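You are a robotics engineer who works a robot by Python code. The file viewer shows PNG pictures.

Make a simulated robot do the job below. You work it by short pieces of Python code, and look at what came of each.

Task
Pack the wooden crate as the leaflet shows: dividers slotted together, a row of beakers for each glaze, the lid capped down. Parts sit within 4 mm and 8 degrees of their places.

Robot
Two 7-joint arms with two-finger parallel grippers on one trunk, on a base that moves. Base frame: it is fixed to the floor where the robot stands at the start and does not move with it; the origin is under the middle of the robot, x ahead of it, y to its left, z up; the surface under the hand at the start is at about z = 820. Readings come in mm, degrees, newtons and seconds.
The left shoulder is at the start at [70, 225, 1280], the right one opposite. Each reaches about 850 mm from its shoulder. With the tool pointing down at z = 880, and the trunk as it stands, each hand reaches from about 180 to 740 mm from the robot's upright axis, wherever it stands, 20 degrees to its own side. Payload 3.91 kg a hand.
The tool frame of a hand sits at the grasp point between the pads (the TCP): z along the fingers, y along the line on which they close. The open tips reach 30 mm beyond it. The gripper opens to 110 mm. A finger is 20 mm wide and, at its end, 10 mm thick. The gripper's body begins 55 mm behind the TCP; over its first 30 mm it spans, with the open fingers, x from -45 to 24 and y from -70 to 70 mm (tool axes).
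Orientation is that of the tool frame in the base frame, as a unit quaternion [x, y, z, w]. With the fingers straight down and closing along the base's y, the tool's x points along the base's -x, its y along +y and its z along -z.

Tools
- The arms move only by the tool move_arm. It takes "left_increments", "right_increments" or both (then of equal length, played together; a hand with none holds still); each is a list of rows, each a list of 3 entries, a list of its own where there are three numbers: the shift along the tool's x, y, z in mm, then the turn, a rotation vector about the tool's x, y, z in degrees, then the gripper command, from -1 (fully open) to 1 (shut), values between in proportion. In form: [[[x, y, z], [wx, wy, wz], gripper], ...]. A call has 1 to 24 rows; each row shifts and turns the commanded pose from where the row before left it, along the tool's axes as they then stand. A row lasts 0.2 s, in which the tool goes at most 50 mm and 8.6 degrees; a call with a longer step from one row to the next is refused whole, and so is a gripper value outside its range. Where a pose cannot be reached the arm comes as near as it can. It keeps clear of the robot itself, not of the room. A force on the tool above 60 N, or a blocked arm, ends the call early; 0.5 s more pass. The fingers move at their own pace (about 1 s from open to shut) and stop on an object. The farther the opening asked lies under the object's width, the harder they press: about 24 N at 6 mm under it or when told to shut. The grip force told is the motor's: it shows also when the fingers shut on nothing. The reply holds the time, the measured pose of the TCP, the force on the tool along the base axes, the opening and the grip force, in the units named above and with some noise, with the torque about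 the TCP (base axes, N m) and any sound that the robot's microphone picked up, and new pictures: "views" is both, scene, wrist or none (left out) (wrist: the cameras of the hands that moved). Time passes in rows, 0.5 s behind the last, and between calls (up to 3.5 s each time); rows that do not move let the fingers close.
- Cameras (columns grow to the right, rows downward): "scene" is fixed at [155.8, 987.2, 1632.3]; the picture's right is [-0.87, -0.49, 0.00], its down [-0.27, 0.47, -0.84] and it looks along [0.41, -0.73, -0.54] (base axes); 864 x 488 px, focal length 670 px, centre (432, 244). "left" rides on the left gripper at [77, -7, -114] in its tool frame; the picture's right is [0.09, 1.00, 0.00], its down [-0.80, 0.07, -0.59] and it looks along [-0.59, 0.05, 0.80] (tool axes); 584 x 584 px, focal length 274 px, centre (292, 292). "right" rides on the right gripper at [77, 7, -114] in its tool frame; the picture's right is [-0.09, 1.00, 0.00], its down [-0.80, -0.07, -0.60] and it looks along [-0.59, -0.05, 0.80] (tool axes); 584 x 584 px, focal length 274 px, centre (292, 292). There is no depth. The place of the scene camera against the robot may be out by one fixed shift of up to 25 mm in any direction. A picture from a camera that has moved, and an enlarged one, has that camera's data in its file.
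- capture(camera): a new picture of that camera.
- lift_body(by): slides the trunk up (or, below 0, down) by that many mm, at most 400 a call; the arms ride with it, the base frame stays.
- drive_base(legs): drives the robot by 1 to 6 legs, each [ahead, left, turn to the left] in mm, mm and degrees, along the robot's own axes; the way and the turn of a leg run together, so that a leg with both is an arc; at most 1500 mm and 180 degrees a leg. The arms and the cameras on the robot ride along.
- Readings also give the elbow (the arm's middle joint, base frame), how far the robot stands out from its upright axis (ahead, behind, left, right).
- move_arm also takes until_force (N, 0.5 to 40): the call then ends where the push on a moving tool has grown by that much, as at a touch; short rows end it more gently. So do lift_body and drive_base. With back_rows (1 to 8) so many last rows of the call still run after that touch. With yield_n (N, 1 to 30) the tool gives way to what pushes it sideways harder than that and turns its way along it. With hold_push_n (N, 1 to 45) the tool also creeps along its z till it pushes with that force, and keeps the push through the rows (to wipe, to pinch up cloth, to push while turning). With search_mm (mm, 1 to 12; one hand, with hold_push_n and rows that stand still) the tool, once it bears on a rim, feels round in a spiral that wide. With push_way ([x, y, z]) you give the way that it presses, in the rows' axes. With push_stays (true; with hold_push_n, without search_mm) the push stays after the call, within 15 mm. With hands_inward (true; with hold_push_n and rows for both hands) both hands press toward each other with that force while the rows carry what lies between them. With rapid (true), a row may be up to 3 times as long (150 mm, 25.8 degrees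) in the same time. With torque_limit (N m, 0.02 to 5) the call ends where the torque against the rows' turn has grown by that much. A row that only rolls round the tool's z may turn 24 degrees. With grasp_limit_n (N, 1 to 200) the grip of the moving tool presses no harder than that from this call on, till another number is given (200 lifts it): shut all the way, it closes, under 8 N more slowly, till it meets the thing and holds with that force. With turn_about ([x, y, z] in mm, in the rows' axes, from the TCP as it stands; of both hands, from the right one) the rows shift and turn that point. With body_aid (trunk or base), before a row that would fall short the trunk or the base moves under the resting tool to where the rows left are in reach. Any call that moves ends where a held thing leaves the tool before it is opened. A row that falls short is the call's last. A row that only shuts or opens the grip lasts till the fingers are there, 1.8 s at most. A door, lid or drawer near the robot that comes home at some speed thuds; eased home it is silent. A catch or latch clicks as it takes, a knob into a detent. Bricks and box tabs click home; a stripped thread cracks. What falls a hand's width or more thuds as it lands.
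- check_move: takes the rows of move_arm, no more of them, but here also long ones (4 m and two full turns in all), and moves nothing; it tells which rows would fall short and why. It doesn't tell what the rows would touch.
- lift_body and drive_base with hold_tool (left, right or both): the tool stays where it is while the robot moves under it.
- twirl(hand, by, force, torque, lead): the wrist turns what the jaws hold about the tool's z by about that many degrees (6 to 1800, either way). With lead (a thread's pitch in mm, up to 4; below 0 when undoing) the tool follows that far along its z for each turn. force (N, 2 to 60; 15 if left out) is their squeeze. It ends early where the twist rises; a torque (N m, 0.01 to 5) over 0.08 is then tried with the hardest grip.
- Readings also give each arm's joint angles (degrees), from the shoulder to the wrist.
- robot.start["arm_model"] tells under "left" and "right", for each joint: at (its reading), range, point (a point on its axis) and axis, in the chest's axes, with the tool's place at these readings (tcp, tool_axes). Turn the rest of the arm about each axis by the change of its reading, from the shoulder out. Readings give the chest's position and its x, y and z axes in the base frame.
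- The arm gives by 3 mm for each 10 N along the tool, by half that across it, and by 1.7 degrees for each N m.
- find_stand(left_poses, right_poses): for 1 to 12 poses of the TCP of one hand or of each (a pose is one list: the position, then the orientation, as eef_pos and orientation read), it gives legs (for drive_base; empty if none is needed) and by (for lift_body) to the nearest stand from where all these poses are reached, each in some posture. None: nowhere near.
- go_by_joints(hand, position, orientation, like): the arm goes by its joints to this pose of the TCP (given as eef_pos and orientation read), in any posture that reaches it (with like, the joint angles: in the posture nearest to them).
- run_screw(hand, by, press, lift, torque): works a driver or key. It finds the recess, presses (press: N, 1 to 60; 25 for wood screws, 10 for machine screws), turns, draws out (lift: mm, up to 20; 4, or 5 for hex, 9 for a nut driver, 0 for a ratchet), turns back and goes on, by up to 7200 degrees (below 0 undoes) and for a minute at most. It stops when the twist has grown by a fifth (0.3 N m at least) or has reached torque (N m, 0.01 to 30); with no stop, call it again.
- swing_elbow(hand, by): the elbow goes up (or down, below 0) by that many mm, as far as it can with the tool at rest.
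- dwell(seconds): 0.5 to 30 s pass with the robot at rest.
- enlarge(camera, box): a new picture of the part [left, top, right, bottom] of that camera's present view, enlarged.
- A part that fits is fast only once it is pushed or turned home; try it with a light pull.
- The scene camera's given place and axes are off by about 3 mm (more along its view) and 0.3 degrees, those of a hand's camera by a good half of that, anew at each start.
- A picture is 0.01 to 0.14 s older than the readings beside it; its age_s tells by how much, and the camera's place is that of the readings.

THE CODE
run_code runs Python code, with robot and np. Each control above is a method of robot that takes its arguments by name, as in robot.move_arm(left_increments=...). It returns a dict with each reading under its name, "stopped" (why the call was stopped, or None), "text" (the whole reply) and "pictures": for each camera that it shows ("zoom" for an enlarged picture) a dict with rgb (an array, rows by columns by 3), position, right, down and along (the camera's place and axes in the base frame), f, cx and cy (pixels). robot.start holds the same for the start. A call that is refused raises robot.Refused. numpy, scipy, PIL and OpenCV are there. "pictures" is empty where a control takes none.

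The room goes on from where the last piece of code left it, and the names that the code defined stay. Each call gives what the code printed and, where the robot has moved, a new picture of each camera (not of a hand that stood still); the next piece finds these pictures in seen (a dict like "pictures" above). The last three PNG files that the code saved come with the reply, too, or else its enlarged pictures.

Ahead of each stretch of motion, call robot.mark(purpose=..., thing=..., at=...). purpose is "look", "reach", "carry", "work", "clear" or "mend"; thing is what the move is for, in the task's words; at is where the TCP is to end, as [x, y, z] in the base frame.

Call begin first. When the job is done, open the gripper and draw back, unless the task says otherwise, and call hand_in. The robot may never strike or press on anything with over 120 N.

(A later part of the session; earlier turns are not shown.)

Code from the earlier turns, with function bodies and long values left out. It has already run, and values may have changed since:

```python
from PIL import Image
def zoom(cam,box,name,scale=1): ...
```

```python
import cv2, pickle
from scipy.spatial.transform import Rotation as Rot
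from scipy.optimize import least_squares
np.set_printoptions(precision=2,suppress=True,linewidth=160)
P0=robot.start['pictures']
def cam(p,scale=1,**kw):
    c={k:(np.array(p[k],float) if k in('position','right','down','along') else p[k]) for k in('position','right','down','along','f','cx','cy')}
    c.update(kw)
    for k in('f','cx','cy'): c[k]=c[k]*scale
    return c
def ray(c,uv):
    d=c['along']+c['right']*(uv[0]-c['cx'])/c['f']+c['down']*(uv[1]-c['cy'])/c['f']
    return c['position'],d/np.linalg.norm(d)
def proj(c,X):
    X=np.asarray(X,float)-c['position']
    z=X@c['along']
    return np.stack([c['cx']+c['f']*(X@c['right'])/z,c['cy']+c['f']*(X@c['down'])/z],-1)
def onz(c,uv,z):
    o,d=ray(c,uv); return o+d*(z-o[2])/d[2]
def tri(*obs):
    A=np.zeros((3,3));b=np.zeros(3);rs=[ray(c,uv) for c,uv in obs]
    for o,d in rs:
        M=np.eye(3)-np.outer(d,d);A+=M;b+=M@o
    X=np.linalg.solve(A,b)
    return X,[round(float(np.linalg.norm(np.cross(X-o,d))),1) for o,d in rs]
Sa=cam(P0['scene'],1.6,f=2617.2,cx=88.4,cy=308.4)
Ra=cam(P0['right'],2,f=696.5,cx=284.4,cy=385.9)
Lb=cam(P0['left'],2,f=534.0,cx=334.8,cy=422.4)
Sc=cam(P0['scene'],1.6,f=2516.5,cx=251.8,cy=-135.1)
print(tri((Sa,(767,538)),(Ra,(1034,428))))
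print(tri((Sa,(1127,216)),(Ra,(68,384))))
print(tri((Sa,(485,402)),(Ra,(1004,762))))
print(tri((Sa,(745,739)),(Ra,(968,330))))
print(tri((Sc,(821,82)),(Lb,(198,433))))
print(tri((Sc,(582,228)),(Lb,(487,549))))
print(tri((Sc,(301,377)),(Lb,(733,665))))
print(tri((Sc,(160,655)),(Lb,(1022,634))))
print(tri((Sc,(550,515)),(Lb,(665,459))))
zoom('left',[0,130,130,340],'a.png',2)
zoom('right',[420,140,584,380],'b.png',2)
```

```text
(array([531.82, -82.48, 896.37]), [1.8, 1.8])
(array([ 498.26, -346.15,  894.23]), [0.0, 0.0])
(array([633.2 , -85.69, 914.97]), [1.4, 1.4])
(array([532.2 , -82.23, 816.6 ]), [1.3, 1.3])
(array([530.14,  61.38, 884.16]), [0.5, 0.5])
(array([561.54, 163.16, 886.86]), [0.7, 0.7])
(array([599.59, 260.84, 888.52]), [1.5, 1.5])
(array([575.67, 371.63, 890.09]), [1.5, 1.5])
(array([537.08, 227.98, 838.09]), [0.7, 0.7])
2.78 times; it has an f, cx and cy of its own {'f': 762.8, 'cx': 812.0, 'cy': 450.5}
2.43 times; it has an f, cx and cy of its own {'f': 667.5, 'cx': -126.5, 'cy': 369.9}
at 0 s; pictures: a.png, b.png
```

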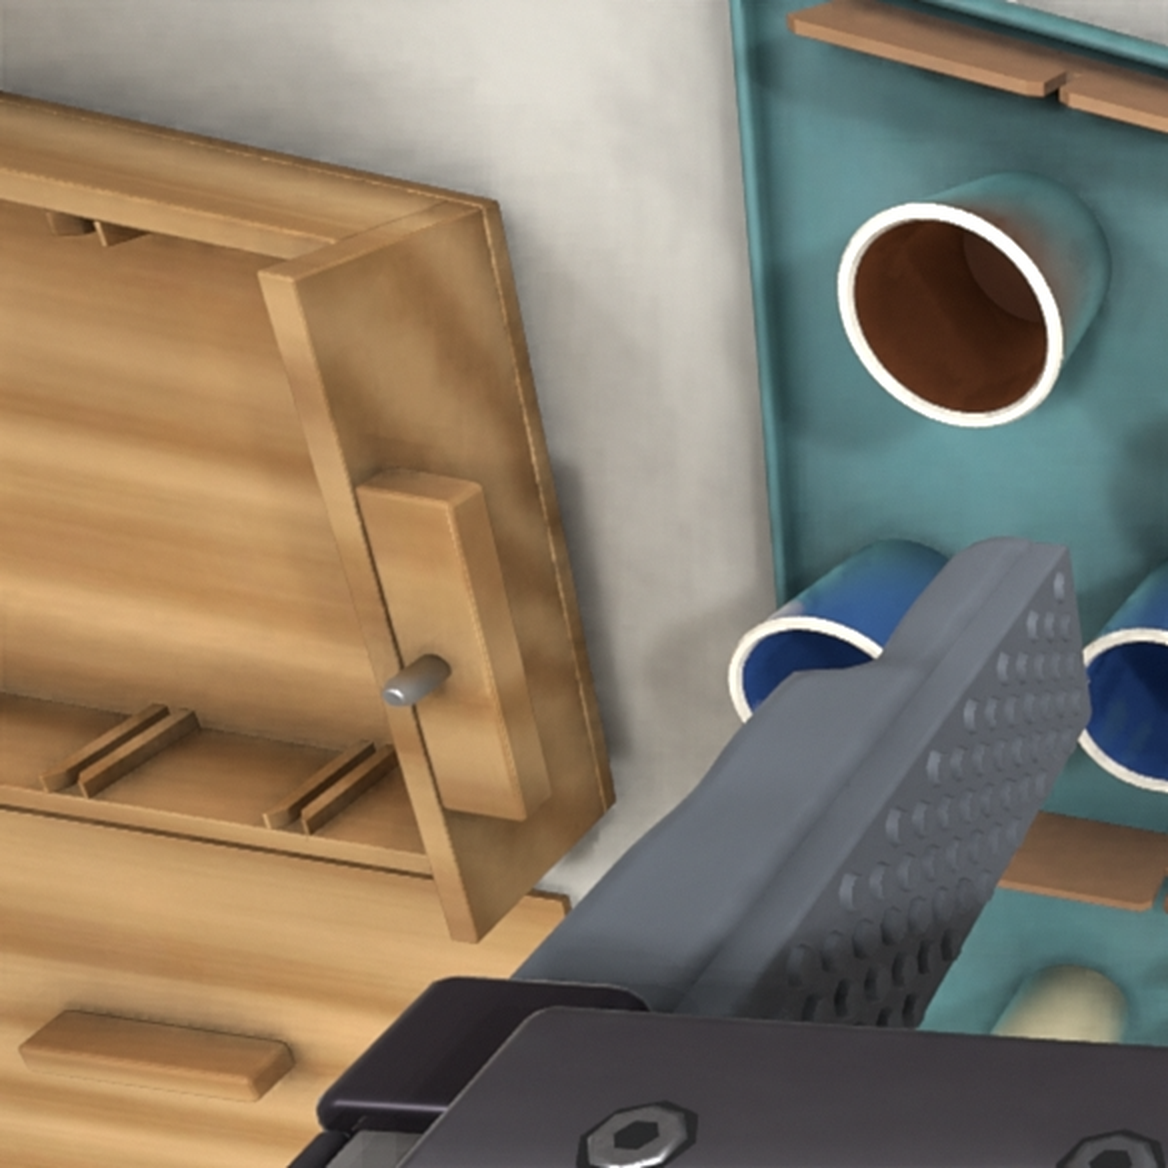

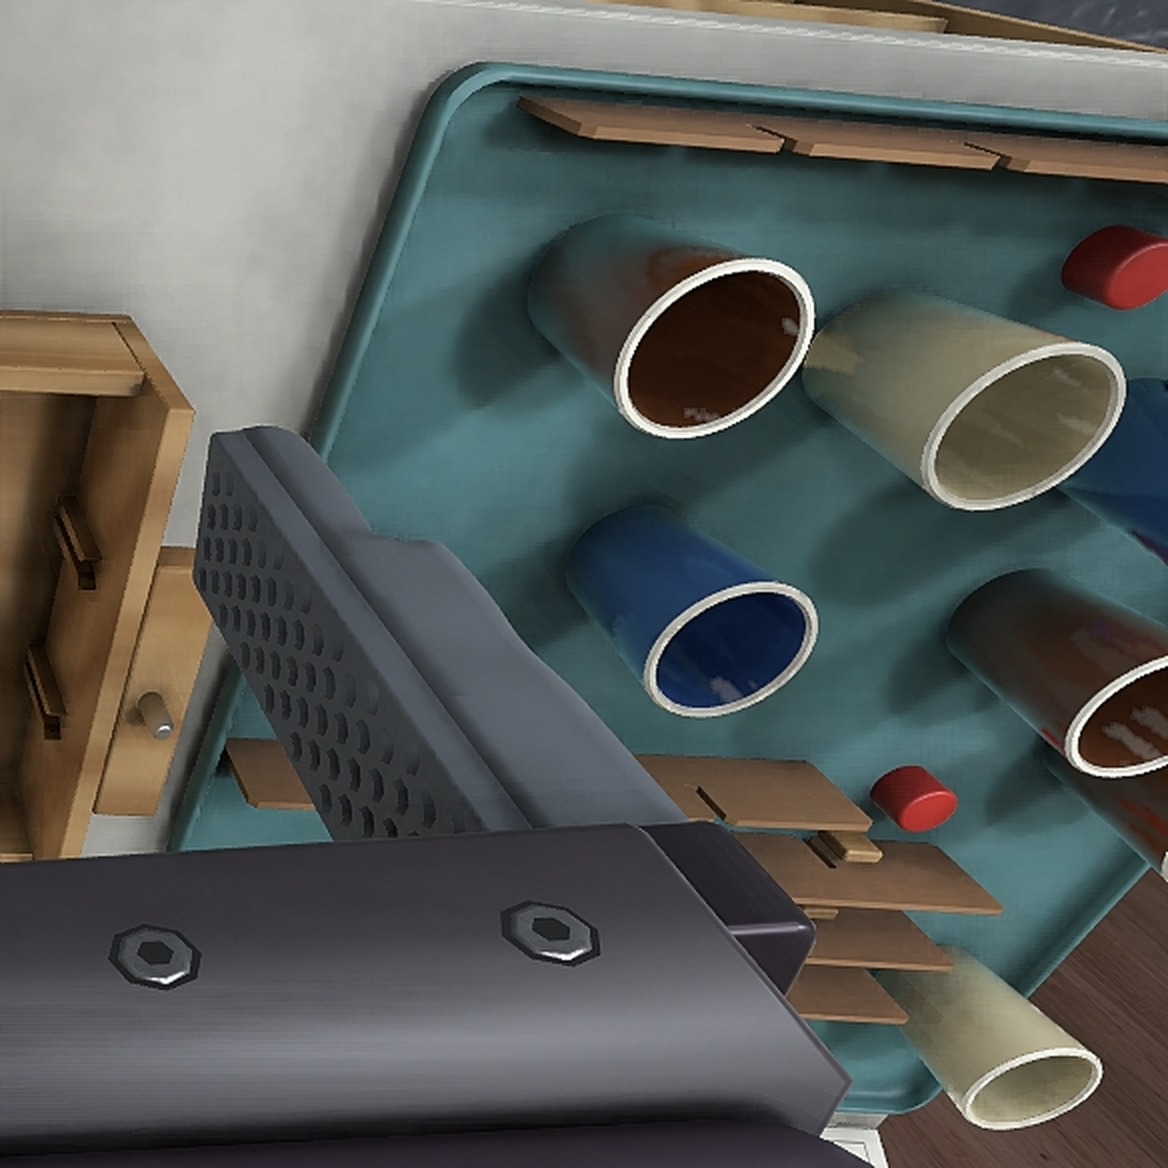

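```python
import time
def mosaic(camname,box,k=6):
    W,H=(864,488) if camname=='scene' else (584,584)
    f0=670.4 if camname=='scene' else 274.3
    tw,th=W/k,H/k
    x0,y0,x1,y1=box
    nx=int(np.ceil((x1-x0)/(tw-2)));ny=int(np.ceil((y1-y0)/(th-2)))
    OW,OH=int((x1-x0)*k),int((y1-y0)*k)
    out=np.zeros((OH,OW,3),np.uint8)
    F=f0*k;CX=(W/2-x0)*k;CY=(H/2-y0)*k
    for j in range(ny):
        for i in range(nx):
            l=min(max(x0-1+i*(tw-2),0),W-tw);t=min(max(y0-1+j*(th-2),0),H-th)
            p=robot.enlarge(camera=camname,box=[l,t,l+tw,t+th])['pictures']['zoom']
            s=F/p['f']
            M=np.array([[s,0,CX-0.5-s*(p['cx']-0.5)],[0,s,CY-0.5-s*(p['cy']-0.5)]])
            w=cv2.warpAffine(p['rgb'],M,(OW,OH),flags=cv2.INTER_LINEAR)
            m=cv2.warpAffine(np.full(p['rgb'].shape[:2],255,np.uint8),M,(OW,OH))==255
            out[m]=w[m]
    c=cam(p,f=F,cx=CX,cy=CY);c['rgb']=out;c['name']=camname
    return c
t=time.time()
S0=mosaic('scene',[215,165,610,450])
L0=mosaic('left',[0,110,420,345])
R0=mosaic('right',[180,150,584,380])
print(time.time()-t,S0['rgb'].shape,L0['rgb'].shape,R0['rgb'].shape)
def show(c,box,name,s=1,lines=(),pts=(),grid=0,gain=1):
    x0,y0,x1,y1=[int(v) for v in box]
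    H,W=c['rgb'].shape[:2]
    M=np.array([[s,0,-x0*s+(s-1)/2],[0,s,-y0*s+(s-1)/2]],float)
    im=cv2.warpAffine(c['rgb'],M,(int((x1-x0)*s),int((y1-y0)*s)),flags=cv2.INTER_CUBIC if s>=1 else cv2.INTER_AREA)
    if gain!=1: im=np.clip(im.astype(float)*gain,0,255).astype(np.uint8)
    im=np.ascontiguousarray(im)
    def q(uv): return (int(round(((uv[0]-x0)*s-0.5)*16)),int(round(((uv[1]-y0)*s-0.5)*16)))
    for L in lines:
        col=(0,255,0)
        if isinstance(L,dict): col=L['c'];L=L['p']
        uv=proj(c,np.array(L))
        for a,b in zip(uv[:-1],uv[1:]):
            if np.abs(np.r_[a,b]).max()<1e5: cv2.line(im,q(a),q(b),col,1,cv2.LINE_AA,4)
    for X in pts:
        uv=proj(c,X) if len(X)==3 else X
        cv2.circle(im,q(uv),32,(255,0,255),-1,cv2.LINE_AA,4)
    if grid:
        for x in range((x0//grid+1)*grid,x1,grid):
            cv2.line(im,(int((x-x0)*s),0),(int((x-x0)*s),8),(255,255,0),1);cv2.putText(im,str(x),(int((x-x0)*s)-14,22),0,0.4,(255,255,0),1)
        for y in range((y0//grid+1)*grid,y1,grid):
            cv2.line(im,(0,int((y-y0)*s)),(8,int((y-y0)*s)),(255,255,0),1);cv2.putText(im,str(y),(10,int((y-y0)*s)+4),0,0.4,(255,255,0),1)
    if name: Image.fromarray(im).save(name)
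    return im
show(R0,[0,200,1400,1100],'a.png')
show(S0,[1300,0,2370,750],'b.png')
show(L0,[0,150,800,1400],'c.png')
```

```text
19.9739031791687 (1710, 2370, 3) (1410, 2520, 3) (1380, 2424, 3)
at 0 s; pictures: a.png, b.png, c.png
```

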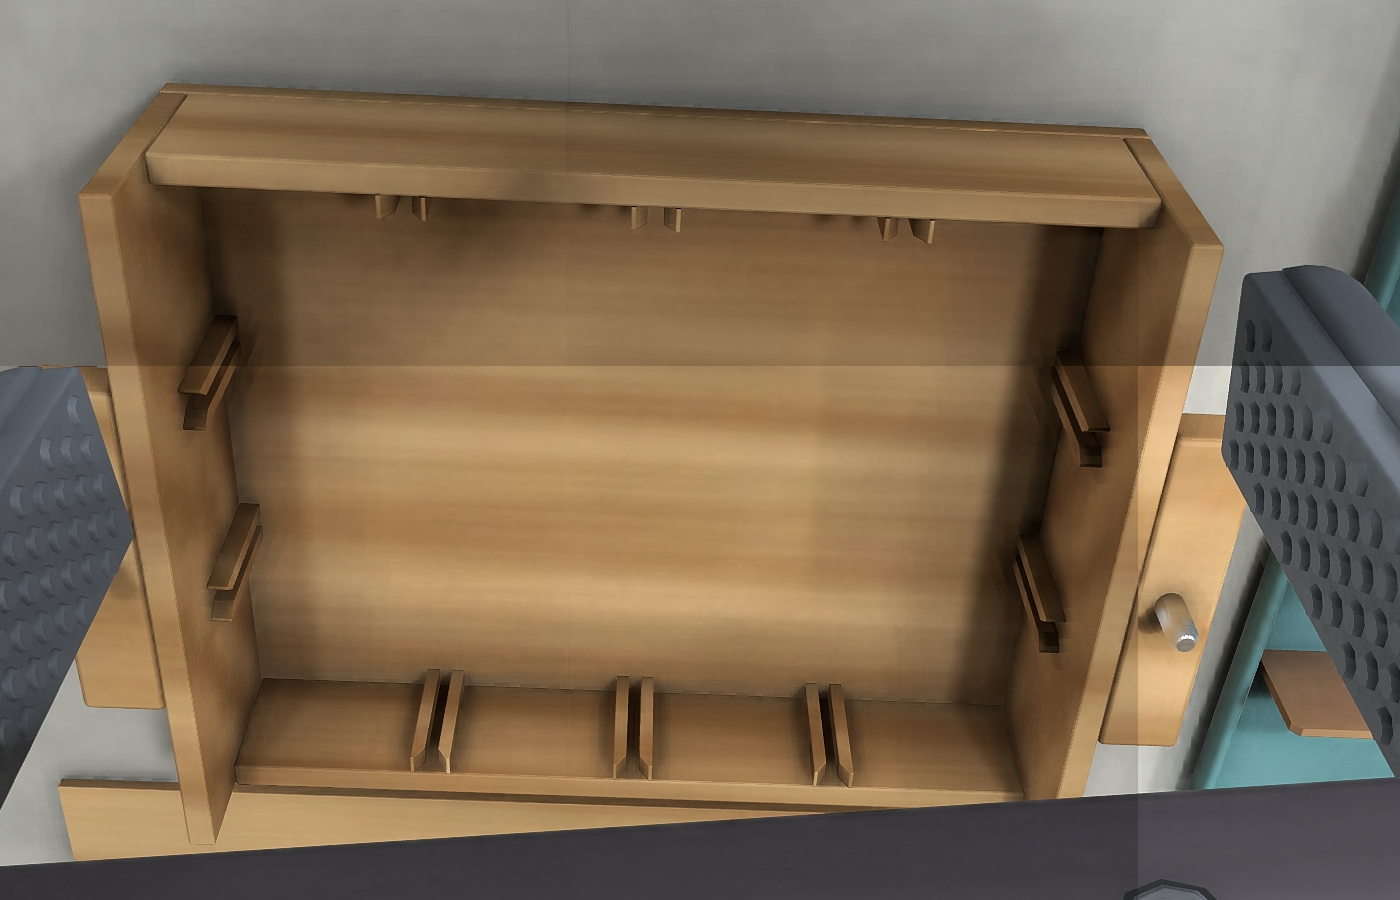

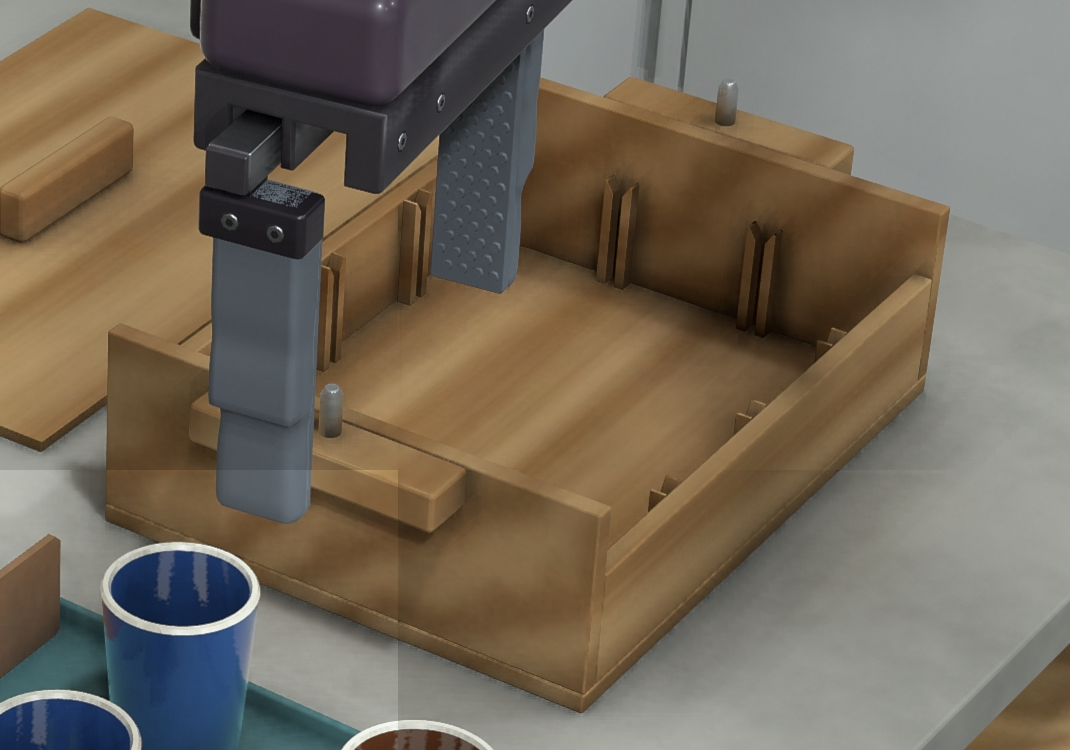

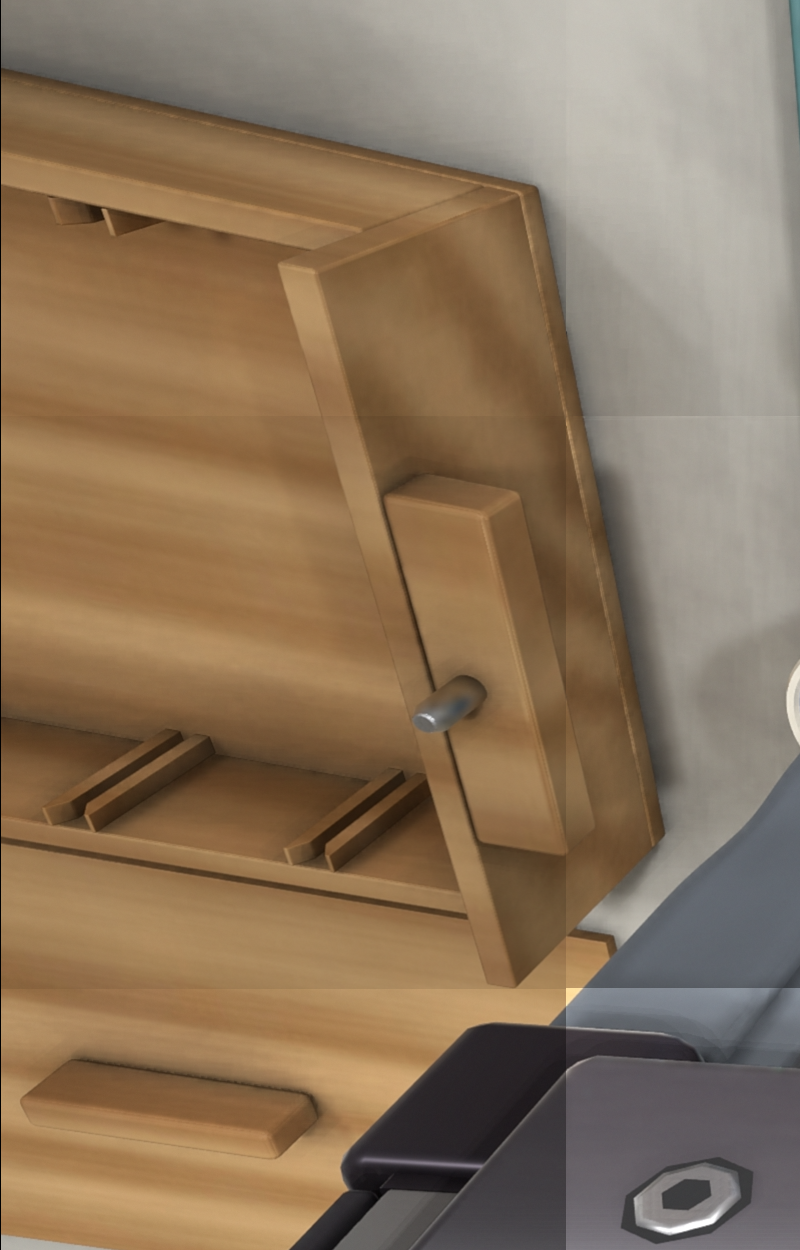

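```python
show(S0,[0,300,1400,1200],'a.png')
show(S0,[700,700,2100,1650],'b.png')
show(L0,[800,50,2200,1350],'c.png')
```

```text
at 0 s; pictures: a.png, b.png, c.png
```

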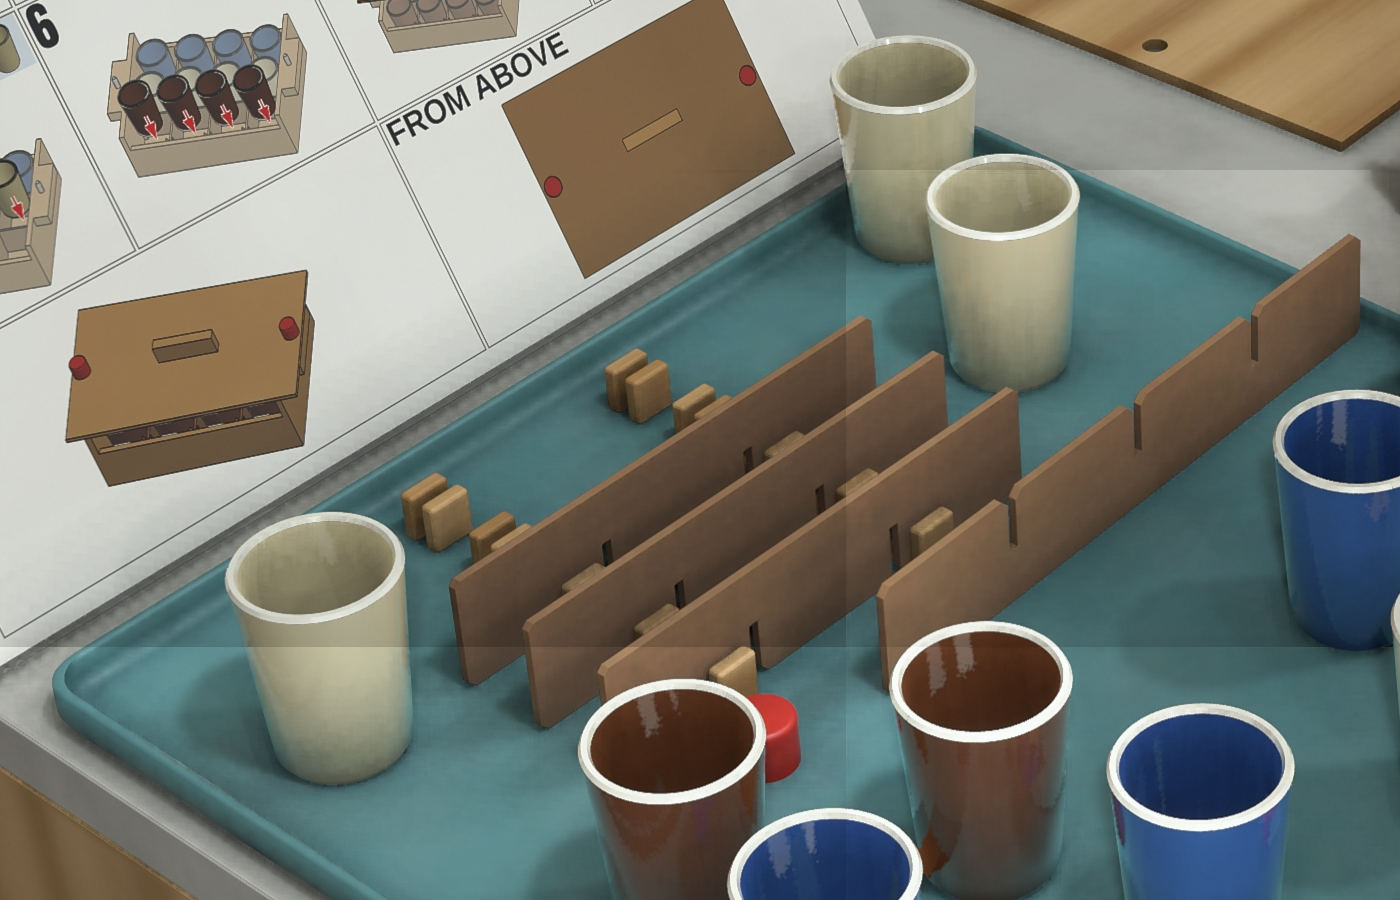

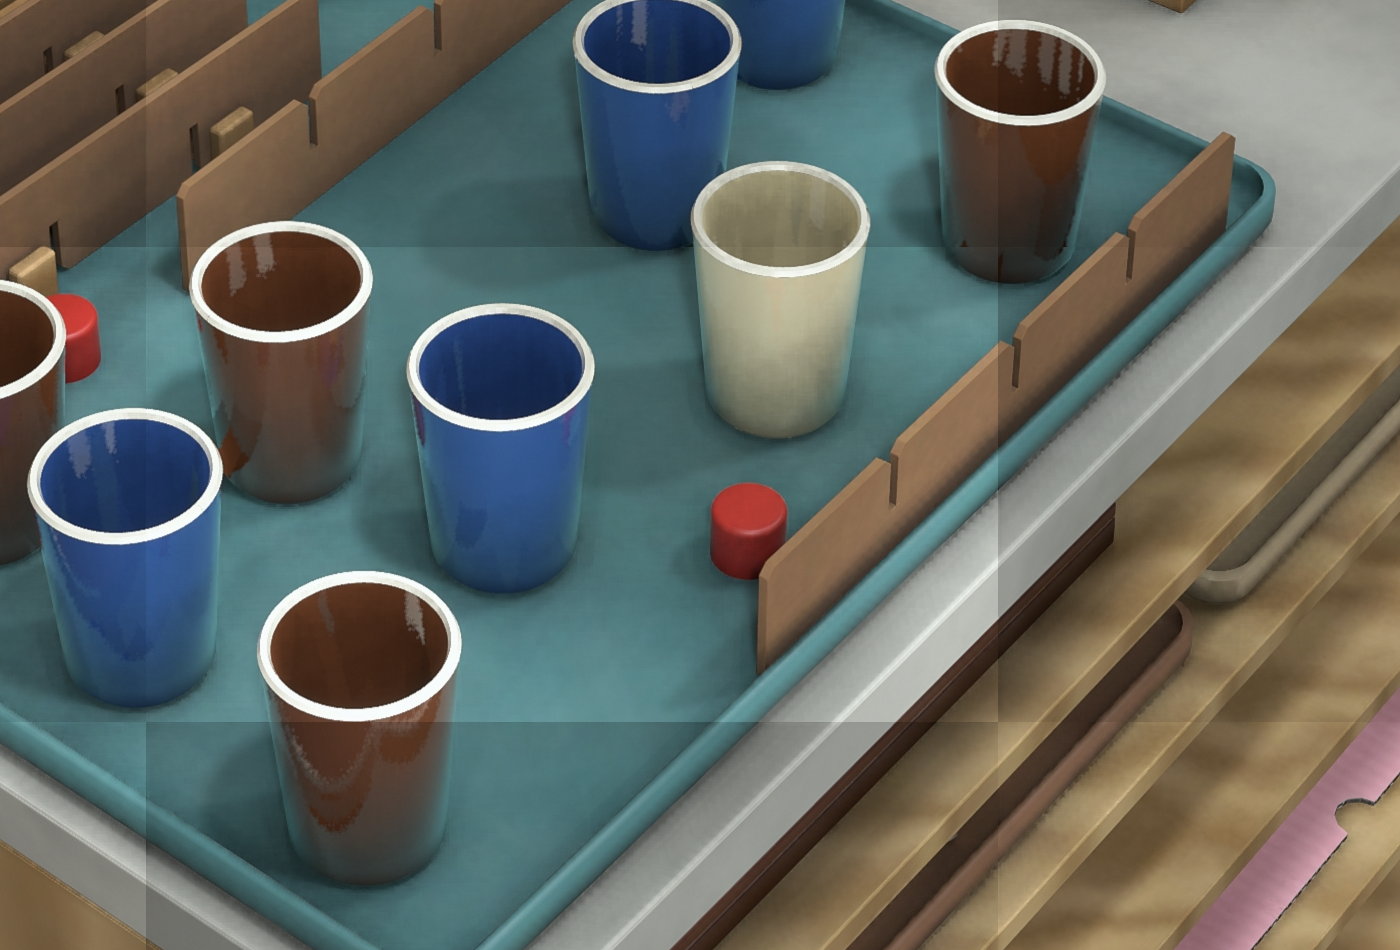

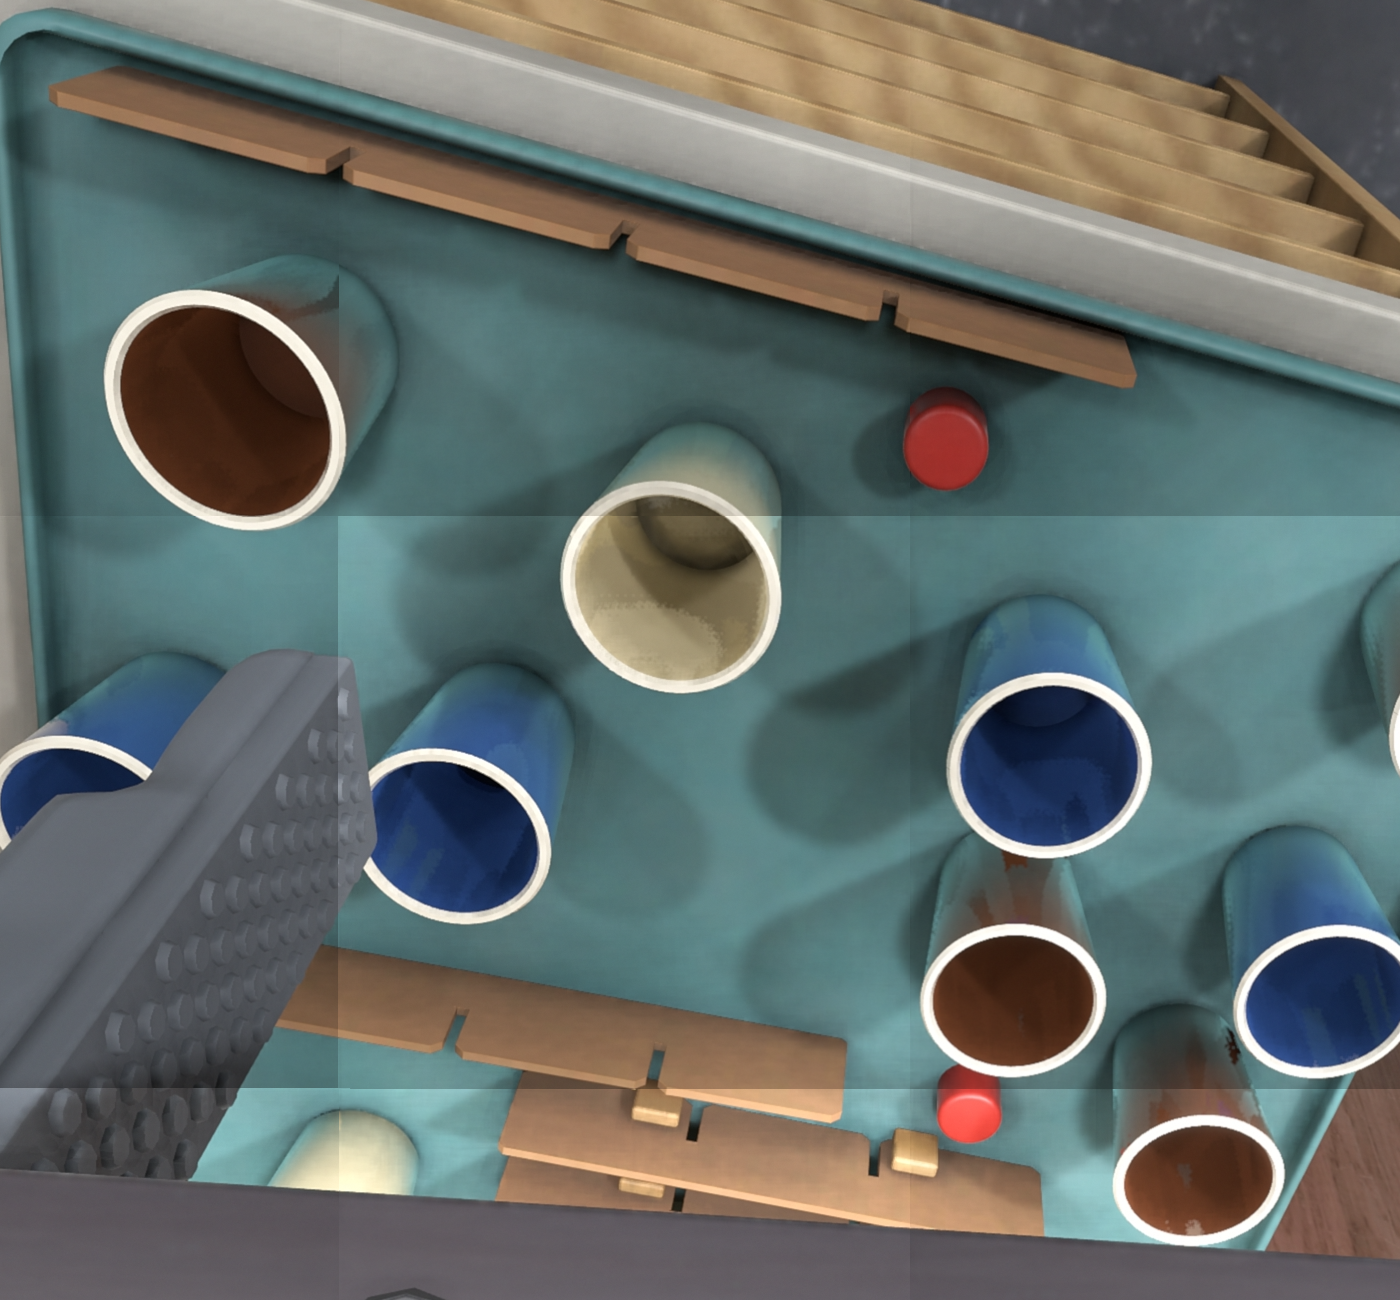

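```python
show(R0,[1200,0,2424,1380],'a.png')
show(S0,[900,0,1600,500],'b.png',2)
```

```text
at 0 s; pictures: a.png, b.png
```

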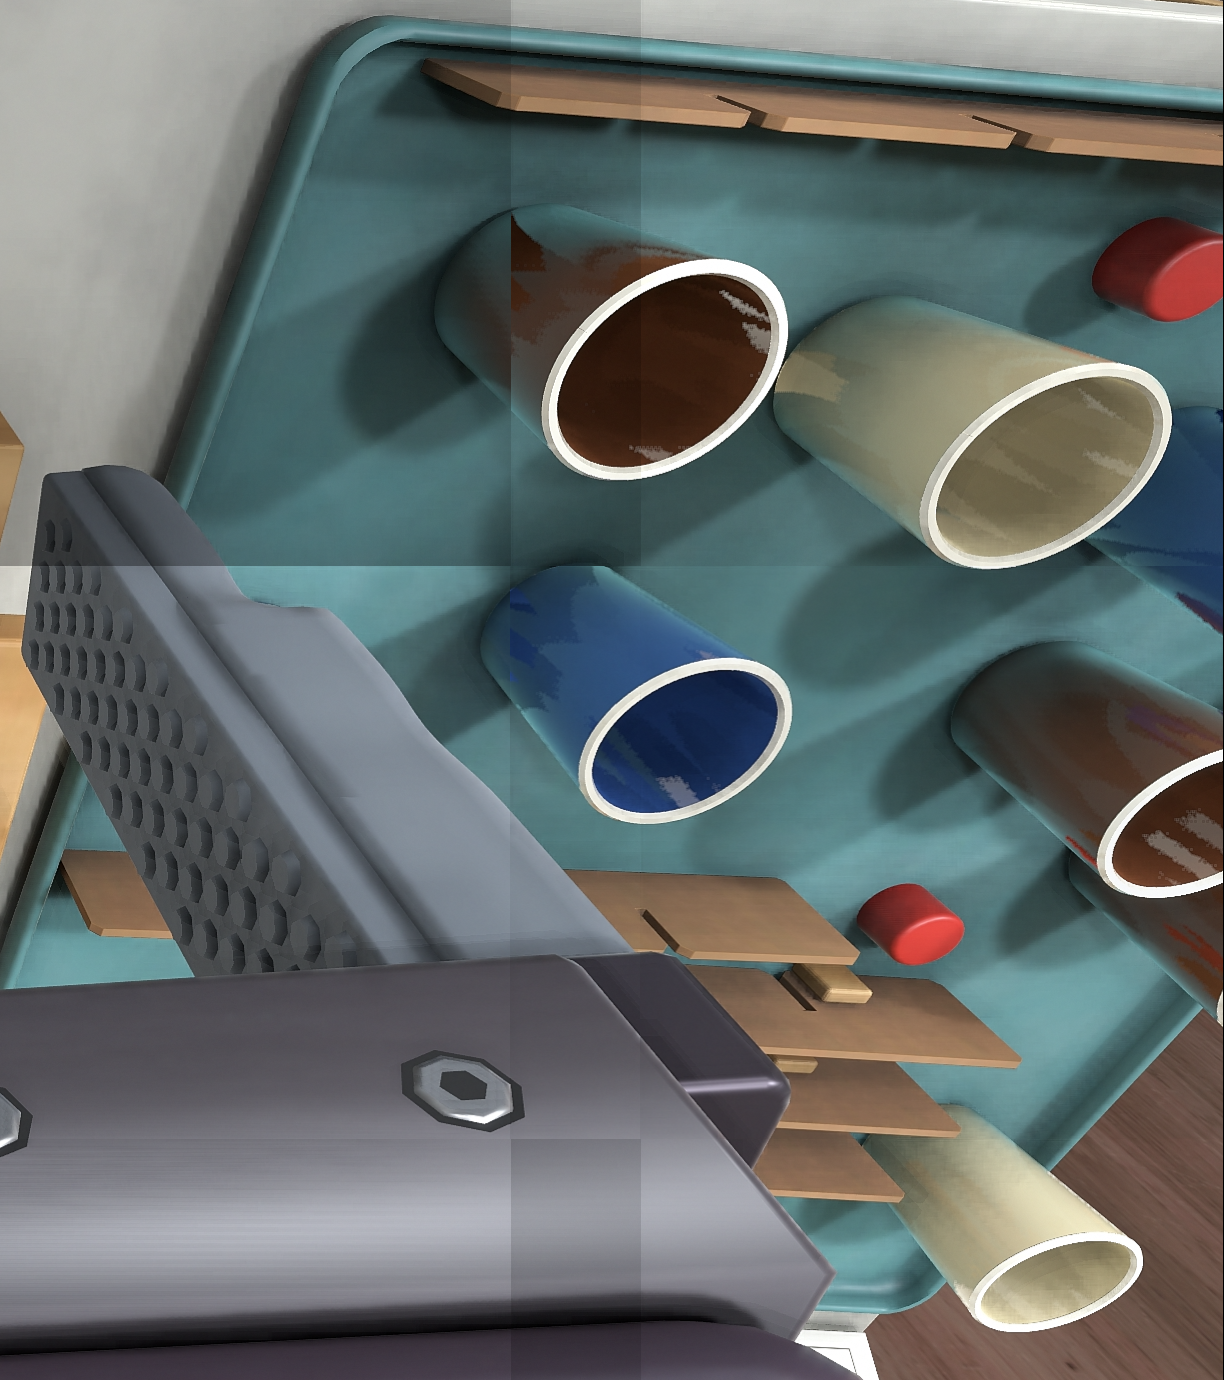

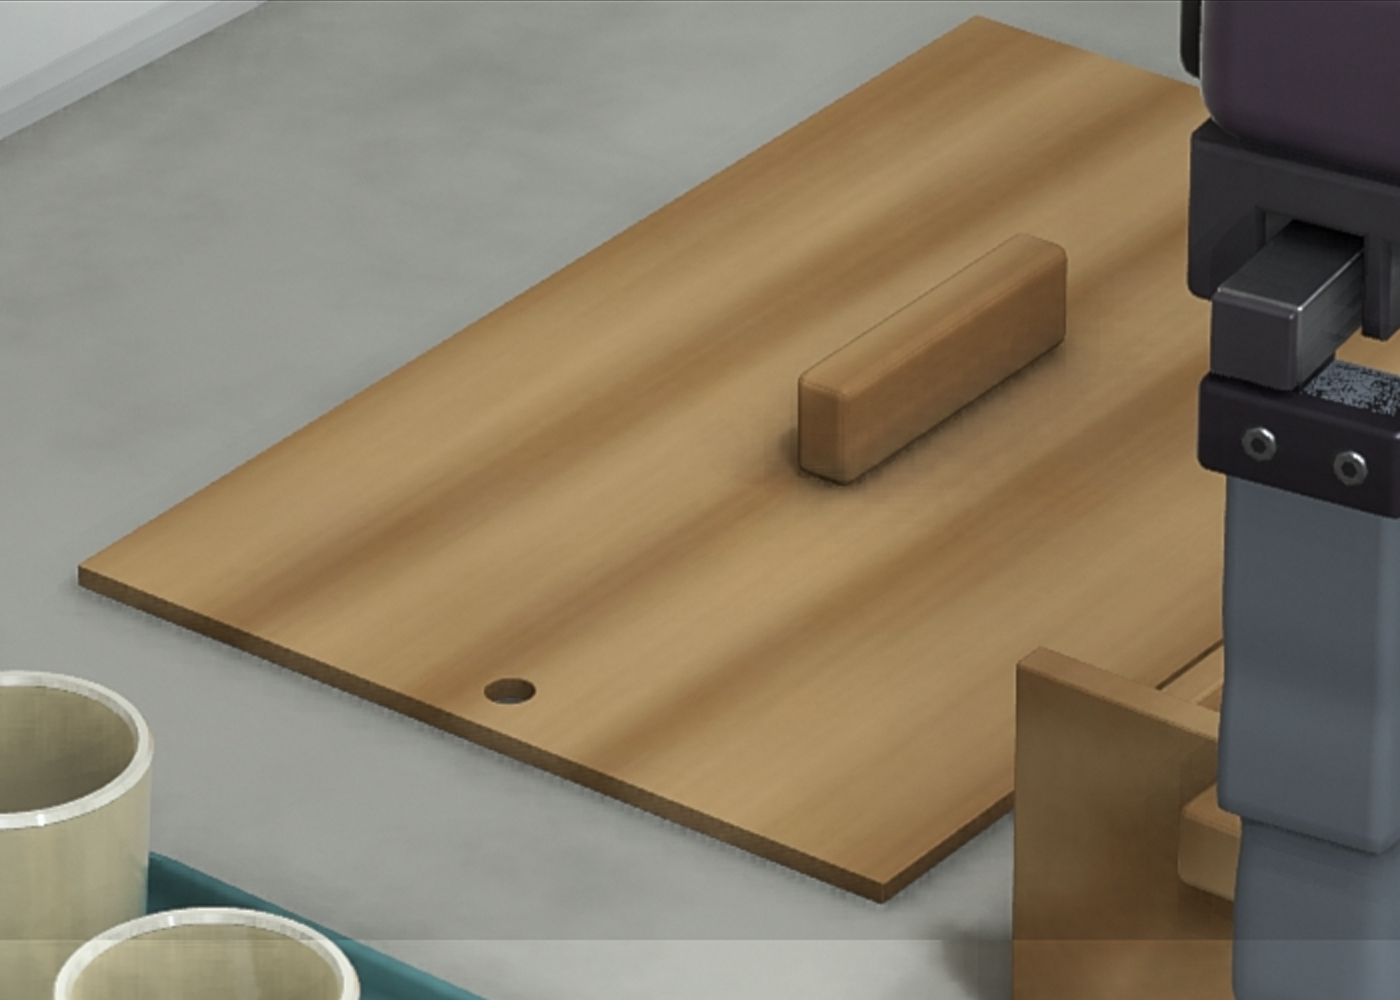

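```python
from scipy.ndimage import map_coordinates
def adj(c,d):
    c=dict(c);Rm=Rot.from_rotvec(np.radians(d[3:6])).as_matrix()
    B=np.array([c['right'],c['down'],c['along']]).T
    U,_,Vt=np.linalg.svd(B);B=Rm@(U@Vt)
    c['position']=c['position']+d[:3];c['right'],c['down'],c['along']=B.T
    return c
def circ(x,y,z,r,n=48):
    a=np.linspace(0,2*np.pi,n+1);return np.stack([x+r*np.cos(a),y+r*np.sin(a),np.full(n+1,z)],1)
def rimpts(c,x,y,z,r=24,span=6,n=60):
    if 'w' not in c: c['w']=c['rgb'].min(2).astype(np.float32)
    H,W=c['w'].shape;out=[]
    rr=np.arange(r-span,r+span+.01,0.2)
    for a in np.linspace(0,2*np.pi,n,endpoint=False):
        X=np.stack([x+rr*np.cos(a),y+rr*np.sin(a),np.full(len(rr),z)],1);uv=proj(c,X)
        if uv.min()<2 or uv[:,0].max()>W-3 or uv[:,1].max()>H-3: continue
        v=map_coordinates(c['w'],[uv[:,1]-.5,uv[:,0]-.5],order=1)
        if v.max()<190: continue
        th=0.5*(v.max()+np.percentile(v,40)); th=min(th,v.max()-25)
        i=np.where(v>th)[0]
        if i[0]==0 or i[-1]==len(v)-1 or i[-1]-i[0]>32 or i[-1]-i[0]<5: continue
        out.append((uv[i[0]]+uv[i[-1]])/2)
    return np.array(out)
def fitcirc(c,uv,z,r=None):
    X=np.array([onz(c,p,z)[:2] for p in uv]);m=X.mean(0)
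    if r is None:
        s=least_squares(lambda p:np.linalg.norm(X-p[:2],axis=1)-p[2],[*m,24],loss='cauchy',f_scale=0.4);return s.x
    s=least_squares(lambda p:np.linalg.norm(X-p[:2],axis=1)-r,m,loss='cauchy',f_scale=0.4);return np.r_[s.x,r]
sc0=cam(P0['scene'])
bk={'cA':(365.8,227.5),'cB':(382.2,247.8),'cC':(267.6,309.7),'cD':(461.8,318.2),'bA':(461.8,263),'bB':(441.2,288.5),'bC':(415.2,343),'bD':(352.6,361),'rA':(501.7,293.8),'rB':(378.5,328.5),'rC':(327,338.6),'rD':(391.6,389.3)}
BK={};rimobs=[]
for k,uv in bk.items():
    X=onz(sc0,uv,887.5);BK[k]=X[:2]
    for nm,c in(('S',S0),('L',L0),('R',R0)):
        p=np.r_[X[:2],24]
        ok=True
        for span in(8,5,4):
            pts=rimpts(c,p[0],p[1],887.5,p[2],span)
            if len(pts)<14: ok=False;break
            p=fitcirc(c,pts,887.5)
        if ok and 21<p[2]<27:
            print(k,nm,len(pts),p);rimobs.append((k,nm,pts))
```

```text
cA S 41 [878.66  -5.69  24.63]
cB S 60 [804.48  43.78  24.49]
cC S 60 [872.29 312.81  24.51]
cD S 59 [560.25 164.21  24.5 ]
cD L 60 [563.18 163.59  25.07]
cD R 60 [566.1  169.23  24.96]
bA S 58 [638.52  13.02  24.48]
bA L 26 [642.44   8.12  25.02]
bB S 50 [633.41 106.08  24.46]
bB L 50 [637.72 103.36  25.08]
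bB R 60 [639.92 109.18  24.89]
bC S 60 [598.41 260.15  24.48]
bC L 60 [602.78 261.19  25.05]
bD S 60 [663.96 347.63  24.43]
bD L 60 [670.45 350.15  25.05]
rA S 60 [528.74  65.18  24.58]
rA L 60 [530.32  62.54  25.1 ]
rA R 60 [533.24  68.64  24.92]
rB S 60 [671.7  259.46  24.47]
rB L 60 [677.9  259.97  25.06]
rC S 60 [732.97 323.69  24.46]
rC L 60 [741.04 325.2   25.06]
rD S 60 [575.32 369.96  24.46]
rD L 55 [579.78 373.48  24.99]
at 0 s; pictures: none, as the robot has not moved
```

```python
# crate obs: (cam, (u expr, v expr, z expr), pixel)
def O(nm,off,lst,s=1): return [(nm,e,(off[0]+p[0]/s,off[1]+p[1]/s)) for e,p in lst]
cobs=O('R',(0,200),[('-Lo,-Wo,zt',(166,84)),('Lo,-Wo,zt',(1145,129)),('-Lo,-Wo,ze',(80,194)),('-Li,-Wo,ze',(111,196)),('Lo,-Wo,ze',(1223,246)),('Li,-Wo,ze',(1192,245)),('-Lo,Wo,ze',(190,844)),('-Li,Wo,ze',(215,844)),('-Li,Wi,zf',(261,679)),('Li,Wi,zf',(1002,706)),('-Li,-Wo,zs',(147,153)),('-Li,-Wi,zs',(150,183)),('Li,-Wo,zs',(1160,199)),('Li,-Wi,zs',(1153,228)),('-Li,Wi,zs',(236,765)),('-Li,Wo,zs',(237,783)),('up,0,zp',(1186,639))])
cobs+=O('L',(0,150),[('Lo,-Wo,ze',(317,270)),('Li,-Wo,ze',(279,264)),('Lo,Wo,ze',(516,987)),('Li,Wo,ze',(490,985)),('Lo,-Wo,zt',(538,187)),('Lo,Wo,zt',(664,834)),('up,0,zp',(425,720))])
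cobs+=O('S',(1300,0),[('Lo,-Wo,ze',(601,517)),('Li,-Wo,ze',(611,509)),('Lo,Wo,ze',(108,332)),('Li,Wo,ze',(121,324)),('Lo,-Wo,zt',(583,712)),('Lo,Wo,zt',(106,519)),('-Lo,-Wo,ze',(949,207)),('-Li,-Wo,ze',(942,213)),('-Lo,-Wo,zt',(925,387)),('up,0,zp',(332,387)),('-up,0,zp',(728,82))])
lobs=O('S',(900,0),[('La,Wa,zl',(79,567)),('La,Wa,zt',(79,583)),('La,-Wa,zl',(883,886)),('La,-Wa,zt',(883,903)),('-La,Wa,zl',(977,15)),('up,0,zl',(510,691))],2)
lobs+=O('R',(0,200),[('-La,-Wa,zl',(59,786))])+O('L',(0,150),[('La,-Wa,zl',(609,939))])
par=dict(cx=615,cy=-227,ca=-7,Lo=133,Li=125,Wo=100,Wi=92,zt=816,zf=822,zs=870,ze=896,up=146,zp=915,lx=830,ly=-250,la=-7,La=160,Wa=100,zl=821,zr=890,rr=25)
for k in BK: par[k+'x'],par[k+'y']=BK[k]
names=list(par);x0=np.r_[[par[k] for k in names],np.zeros(18)]
def fr(cx,cy,a,u,v,z):
    a=np.radians(a);return np.array([cx+v*np.cos(a)-u*np.sin(a),cy+v*np.sin(a)+u*np.cos(a),z])
def onzs(c,uv,z):
    d=c['along']+np.outer((uv[:,0]-c['cx'])/c['f'],c['right'])+np.outer((uv[:,1]-c['cy'])/c['f'],c['down'])
    return c['position']+d*((z-c['position'][2])/d[:,2])[:,None]
def res(x):
    P=dict(zip(names,x));d=x[len(names):].reshape(3,6)
    C={'S':adj(S0,d[0]),'L':adj(L0,d[1]),'R':adj(R0,d[2])};r=[]
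    for nm,e,uv in cobs: r+=list((proj(C[nm],fr(P['cx'],P['cy'],P['ca'],*eval(e,{},P)))-uv)/1.2)
    for nm,e,uv in lobs: r+=list((proj(C[nm],fr(P['lx'],P['ly'],P['la'],*eval(e,{},P)))-uv)/1.2)
    for k,nm,pts in rimobs:
        X=onzs(C[nm],pts,P['zr']);r+=list((np.hypot(X[:,0]-P[k+'x'],X[:,1]-P[k+'y'])-P['rr'])/0.6)
    r+=list(d[0]/[15,15,15,.3,.3,.3])+list(d[1]/[1.2,1.2,1.2,.15,.15,.15])+list(d[2]/[1.2,1.2,1.2,.15,.15,.15])
    return np.array(r)
sol=least_squares(res,x0,loss='soft_l1')
P=dict(zip(names,sol.x));D=sol.x[len(names):].reshape(3,6)
print({k:round(float(v),2) for k,v in P.items()});print(D)
r=res(sol.x)
for (nm,e,uv),q in zip(cobs+lobs,r[:2*len(cobs+lobs)].reshape(-1,2)): print(nm,e,q*1.2)
print(np.std(r[2*len(cobs+lobs):-18])*.6)
Sx,Lx,Rx=adj(S0,D[0]),adj(L0,D[1]),adj(R0,D[2])
```

```text
{'cx': 613.36, 'cy': -226.85, 'ca': -7.64, 'Lo': 132.04, 'Li': 124.5, 'Wo': 100.86, 'Wi': 93.33, 'zt': 820.53, 'zf': 828.47, 'zs': 872.19, 'ze': 900.89, 'up': 141.66, 'zp': 919.02, 'lx': 853.64, 'ly': -306.14, 'la': -7.57, 'La': 155.58, 'Wa': 101.04, 'zl': 824.32, 'zr': 893.24, 'rr': 24.59, 'cAx': 880.59, 'cAy': -7.86, 'cBx': 806.43, 'cBy': 42.25, 'cCx': 876.23, 'cCy': 311.61, 'cDx': 561.56, 'cDy': 164.69, 'bAx': 639.41, 'bAy': 12.55, 'bBx': 634.69, 'bBy': 105.77, 'bCx': 600.35, 'bCy': 260.5, 'bDx': 666.73, 'bDy': 347.86, 'rAx': 529.38, 'rAy': 65.55, 'rBx': 674.06, 'rBy': 259.37, 'rCx': 736.03, 'rCy': 323.44, 'rDx': 577.71, 'rDy': 370.72}
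[[ 1.61  3.96  9.08  0.1  -0.12 -0.24]
 [ 1.2  -0.5  -1.61  0.06 -0.01  0.06]
 [-1.23  0.47  1.41 -0.08 -0.    0.12]]
R -Lo,-Wo,zt [ 0.15 -0.24]
R Lo,-Wo,zt [-1.11  0.36]
R -Lo,-Wo,ze [-1.02  0.9 ]
R -Li,-Wo,ze [1.26 0.39]
R Lo,-Wo,ze [0.4  0.11]
R Li,-Wo,ze [-0.68 -0.33]
R -Lo,Wo,ze [ 1.07 -0.23]
R -Li,Wo,ze [1.28 0.63]
R -Li,Wi,zf [ 1.04 -0.14]
R Li,Wi,zf [0.85 0.22]
R -Li,-Wo,zs [-2.31 -0.5 ]
R -Li,-Wi,zs [-0.89 -0.27]
R Li,-Wo,zs [ 1.82 -0.23]
R Li,-Wi,zs [ 2.09 -0.01]
R -Li,Wi,zs [-2.06 -1.25]
R -Li,Wo,zs [-0.4  -0.99]
R up,0,zp [-2.22  4.24]
L Lo,-Wo,ze [-0.18  0.65]
L Li,-Wo,ze [-0.27 -1.38]
L Lo,Wo,ze [1.01 0.24]
L Li,Wo,ze [-1.23 -2.3 ]
L Lo,-Wo,zt [-1.12  0.01]
L Lo,Wo,zt [1.16 1.65]
L up,0,zp [0.79 1.87]
S Lo,-Wo,ze [-0.4  -0.02]
S Li,-Wo,ze [ 0.85 -1.99]
S Lo,Wo,ze [0.56 0.18]
S Li,Wo,ze [-0.26 -0.45]
S Lo,-Wo,zt [-0.61 -0.38]
S Lo,Wo,zt [ 0.02 -0.09]
S -Lo,-Wo,ze [0.93 0.45]
S -Li,-Wo,ze [-0.91  2.28]
S -Lo,-Wo,zt [-0.96  1.65]
S up,0,zp [0.65 1.32]
S -up,0,zp [ 0.6  -0.06]
S La,Wa,zl [-0.6   0.02]
S La,Wa,zt [-0.12  0.13]
S La,-Wa,zl [ 0.3  -0.03]
S La,-Wa,zt [ 0.28 -0.1 ]
S -La,Wa,zl [-0.03  0.46]
S up,0,zl [0.98 0.44]
R -La,-Wa,zl [ 0.01 -0.24]
L La,-Wa,zl [-0.12  2.92]
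0.1659570263788341
at 0 s; pictures: none, as the robot has not moved
```

```python
CR=[P['cx'],P['cy'],P['ca']]
def tocr(X,F=None):
    F=F or CR;a=np.radians(F[2]);d=np.asarray(X)[...,:2]-F[:2]
    return np.stack([-d[...,0]*np.sin(a)+d[...,1]*np.cos(a),d[...,0]*np.cos(a)+d[...,1]*np.sin(a),np.asarray(X)[...,2]],-1)
def cr(u,v,z): return fr(*CR,u,v,z)
show(Rx,[150,480,350,860],'a.png',3.5,grid=20,gain=1.5)
show(Rx,[380,840,900,1010],'b.png',3,grid=20,gain=1.2)
show(Rx,[980,520,1240,880],'c.png',3.5,grid=20,gain=1.5)
```

```text
at 0 s; pictures: a.png, b.png, c.png
```

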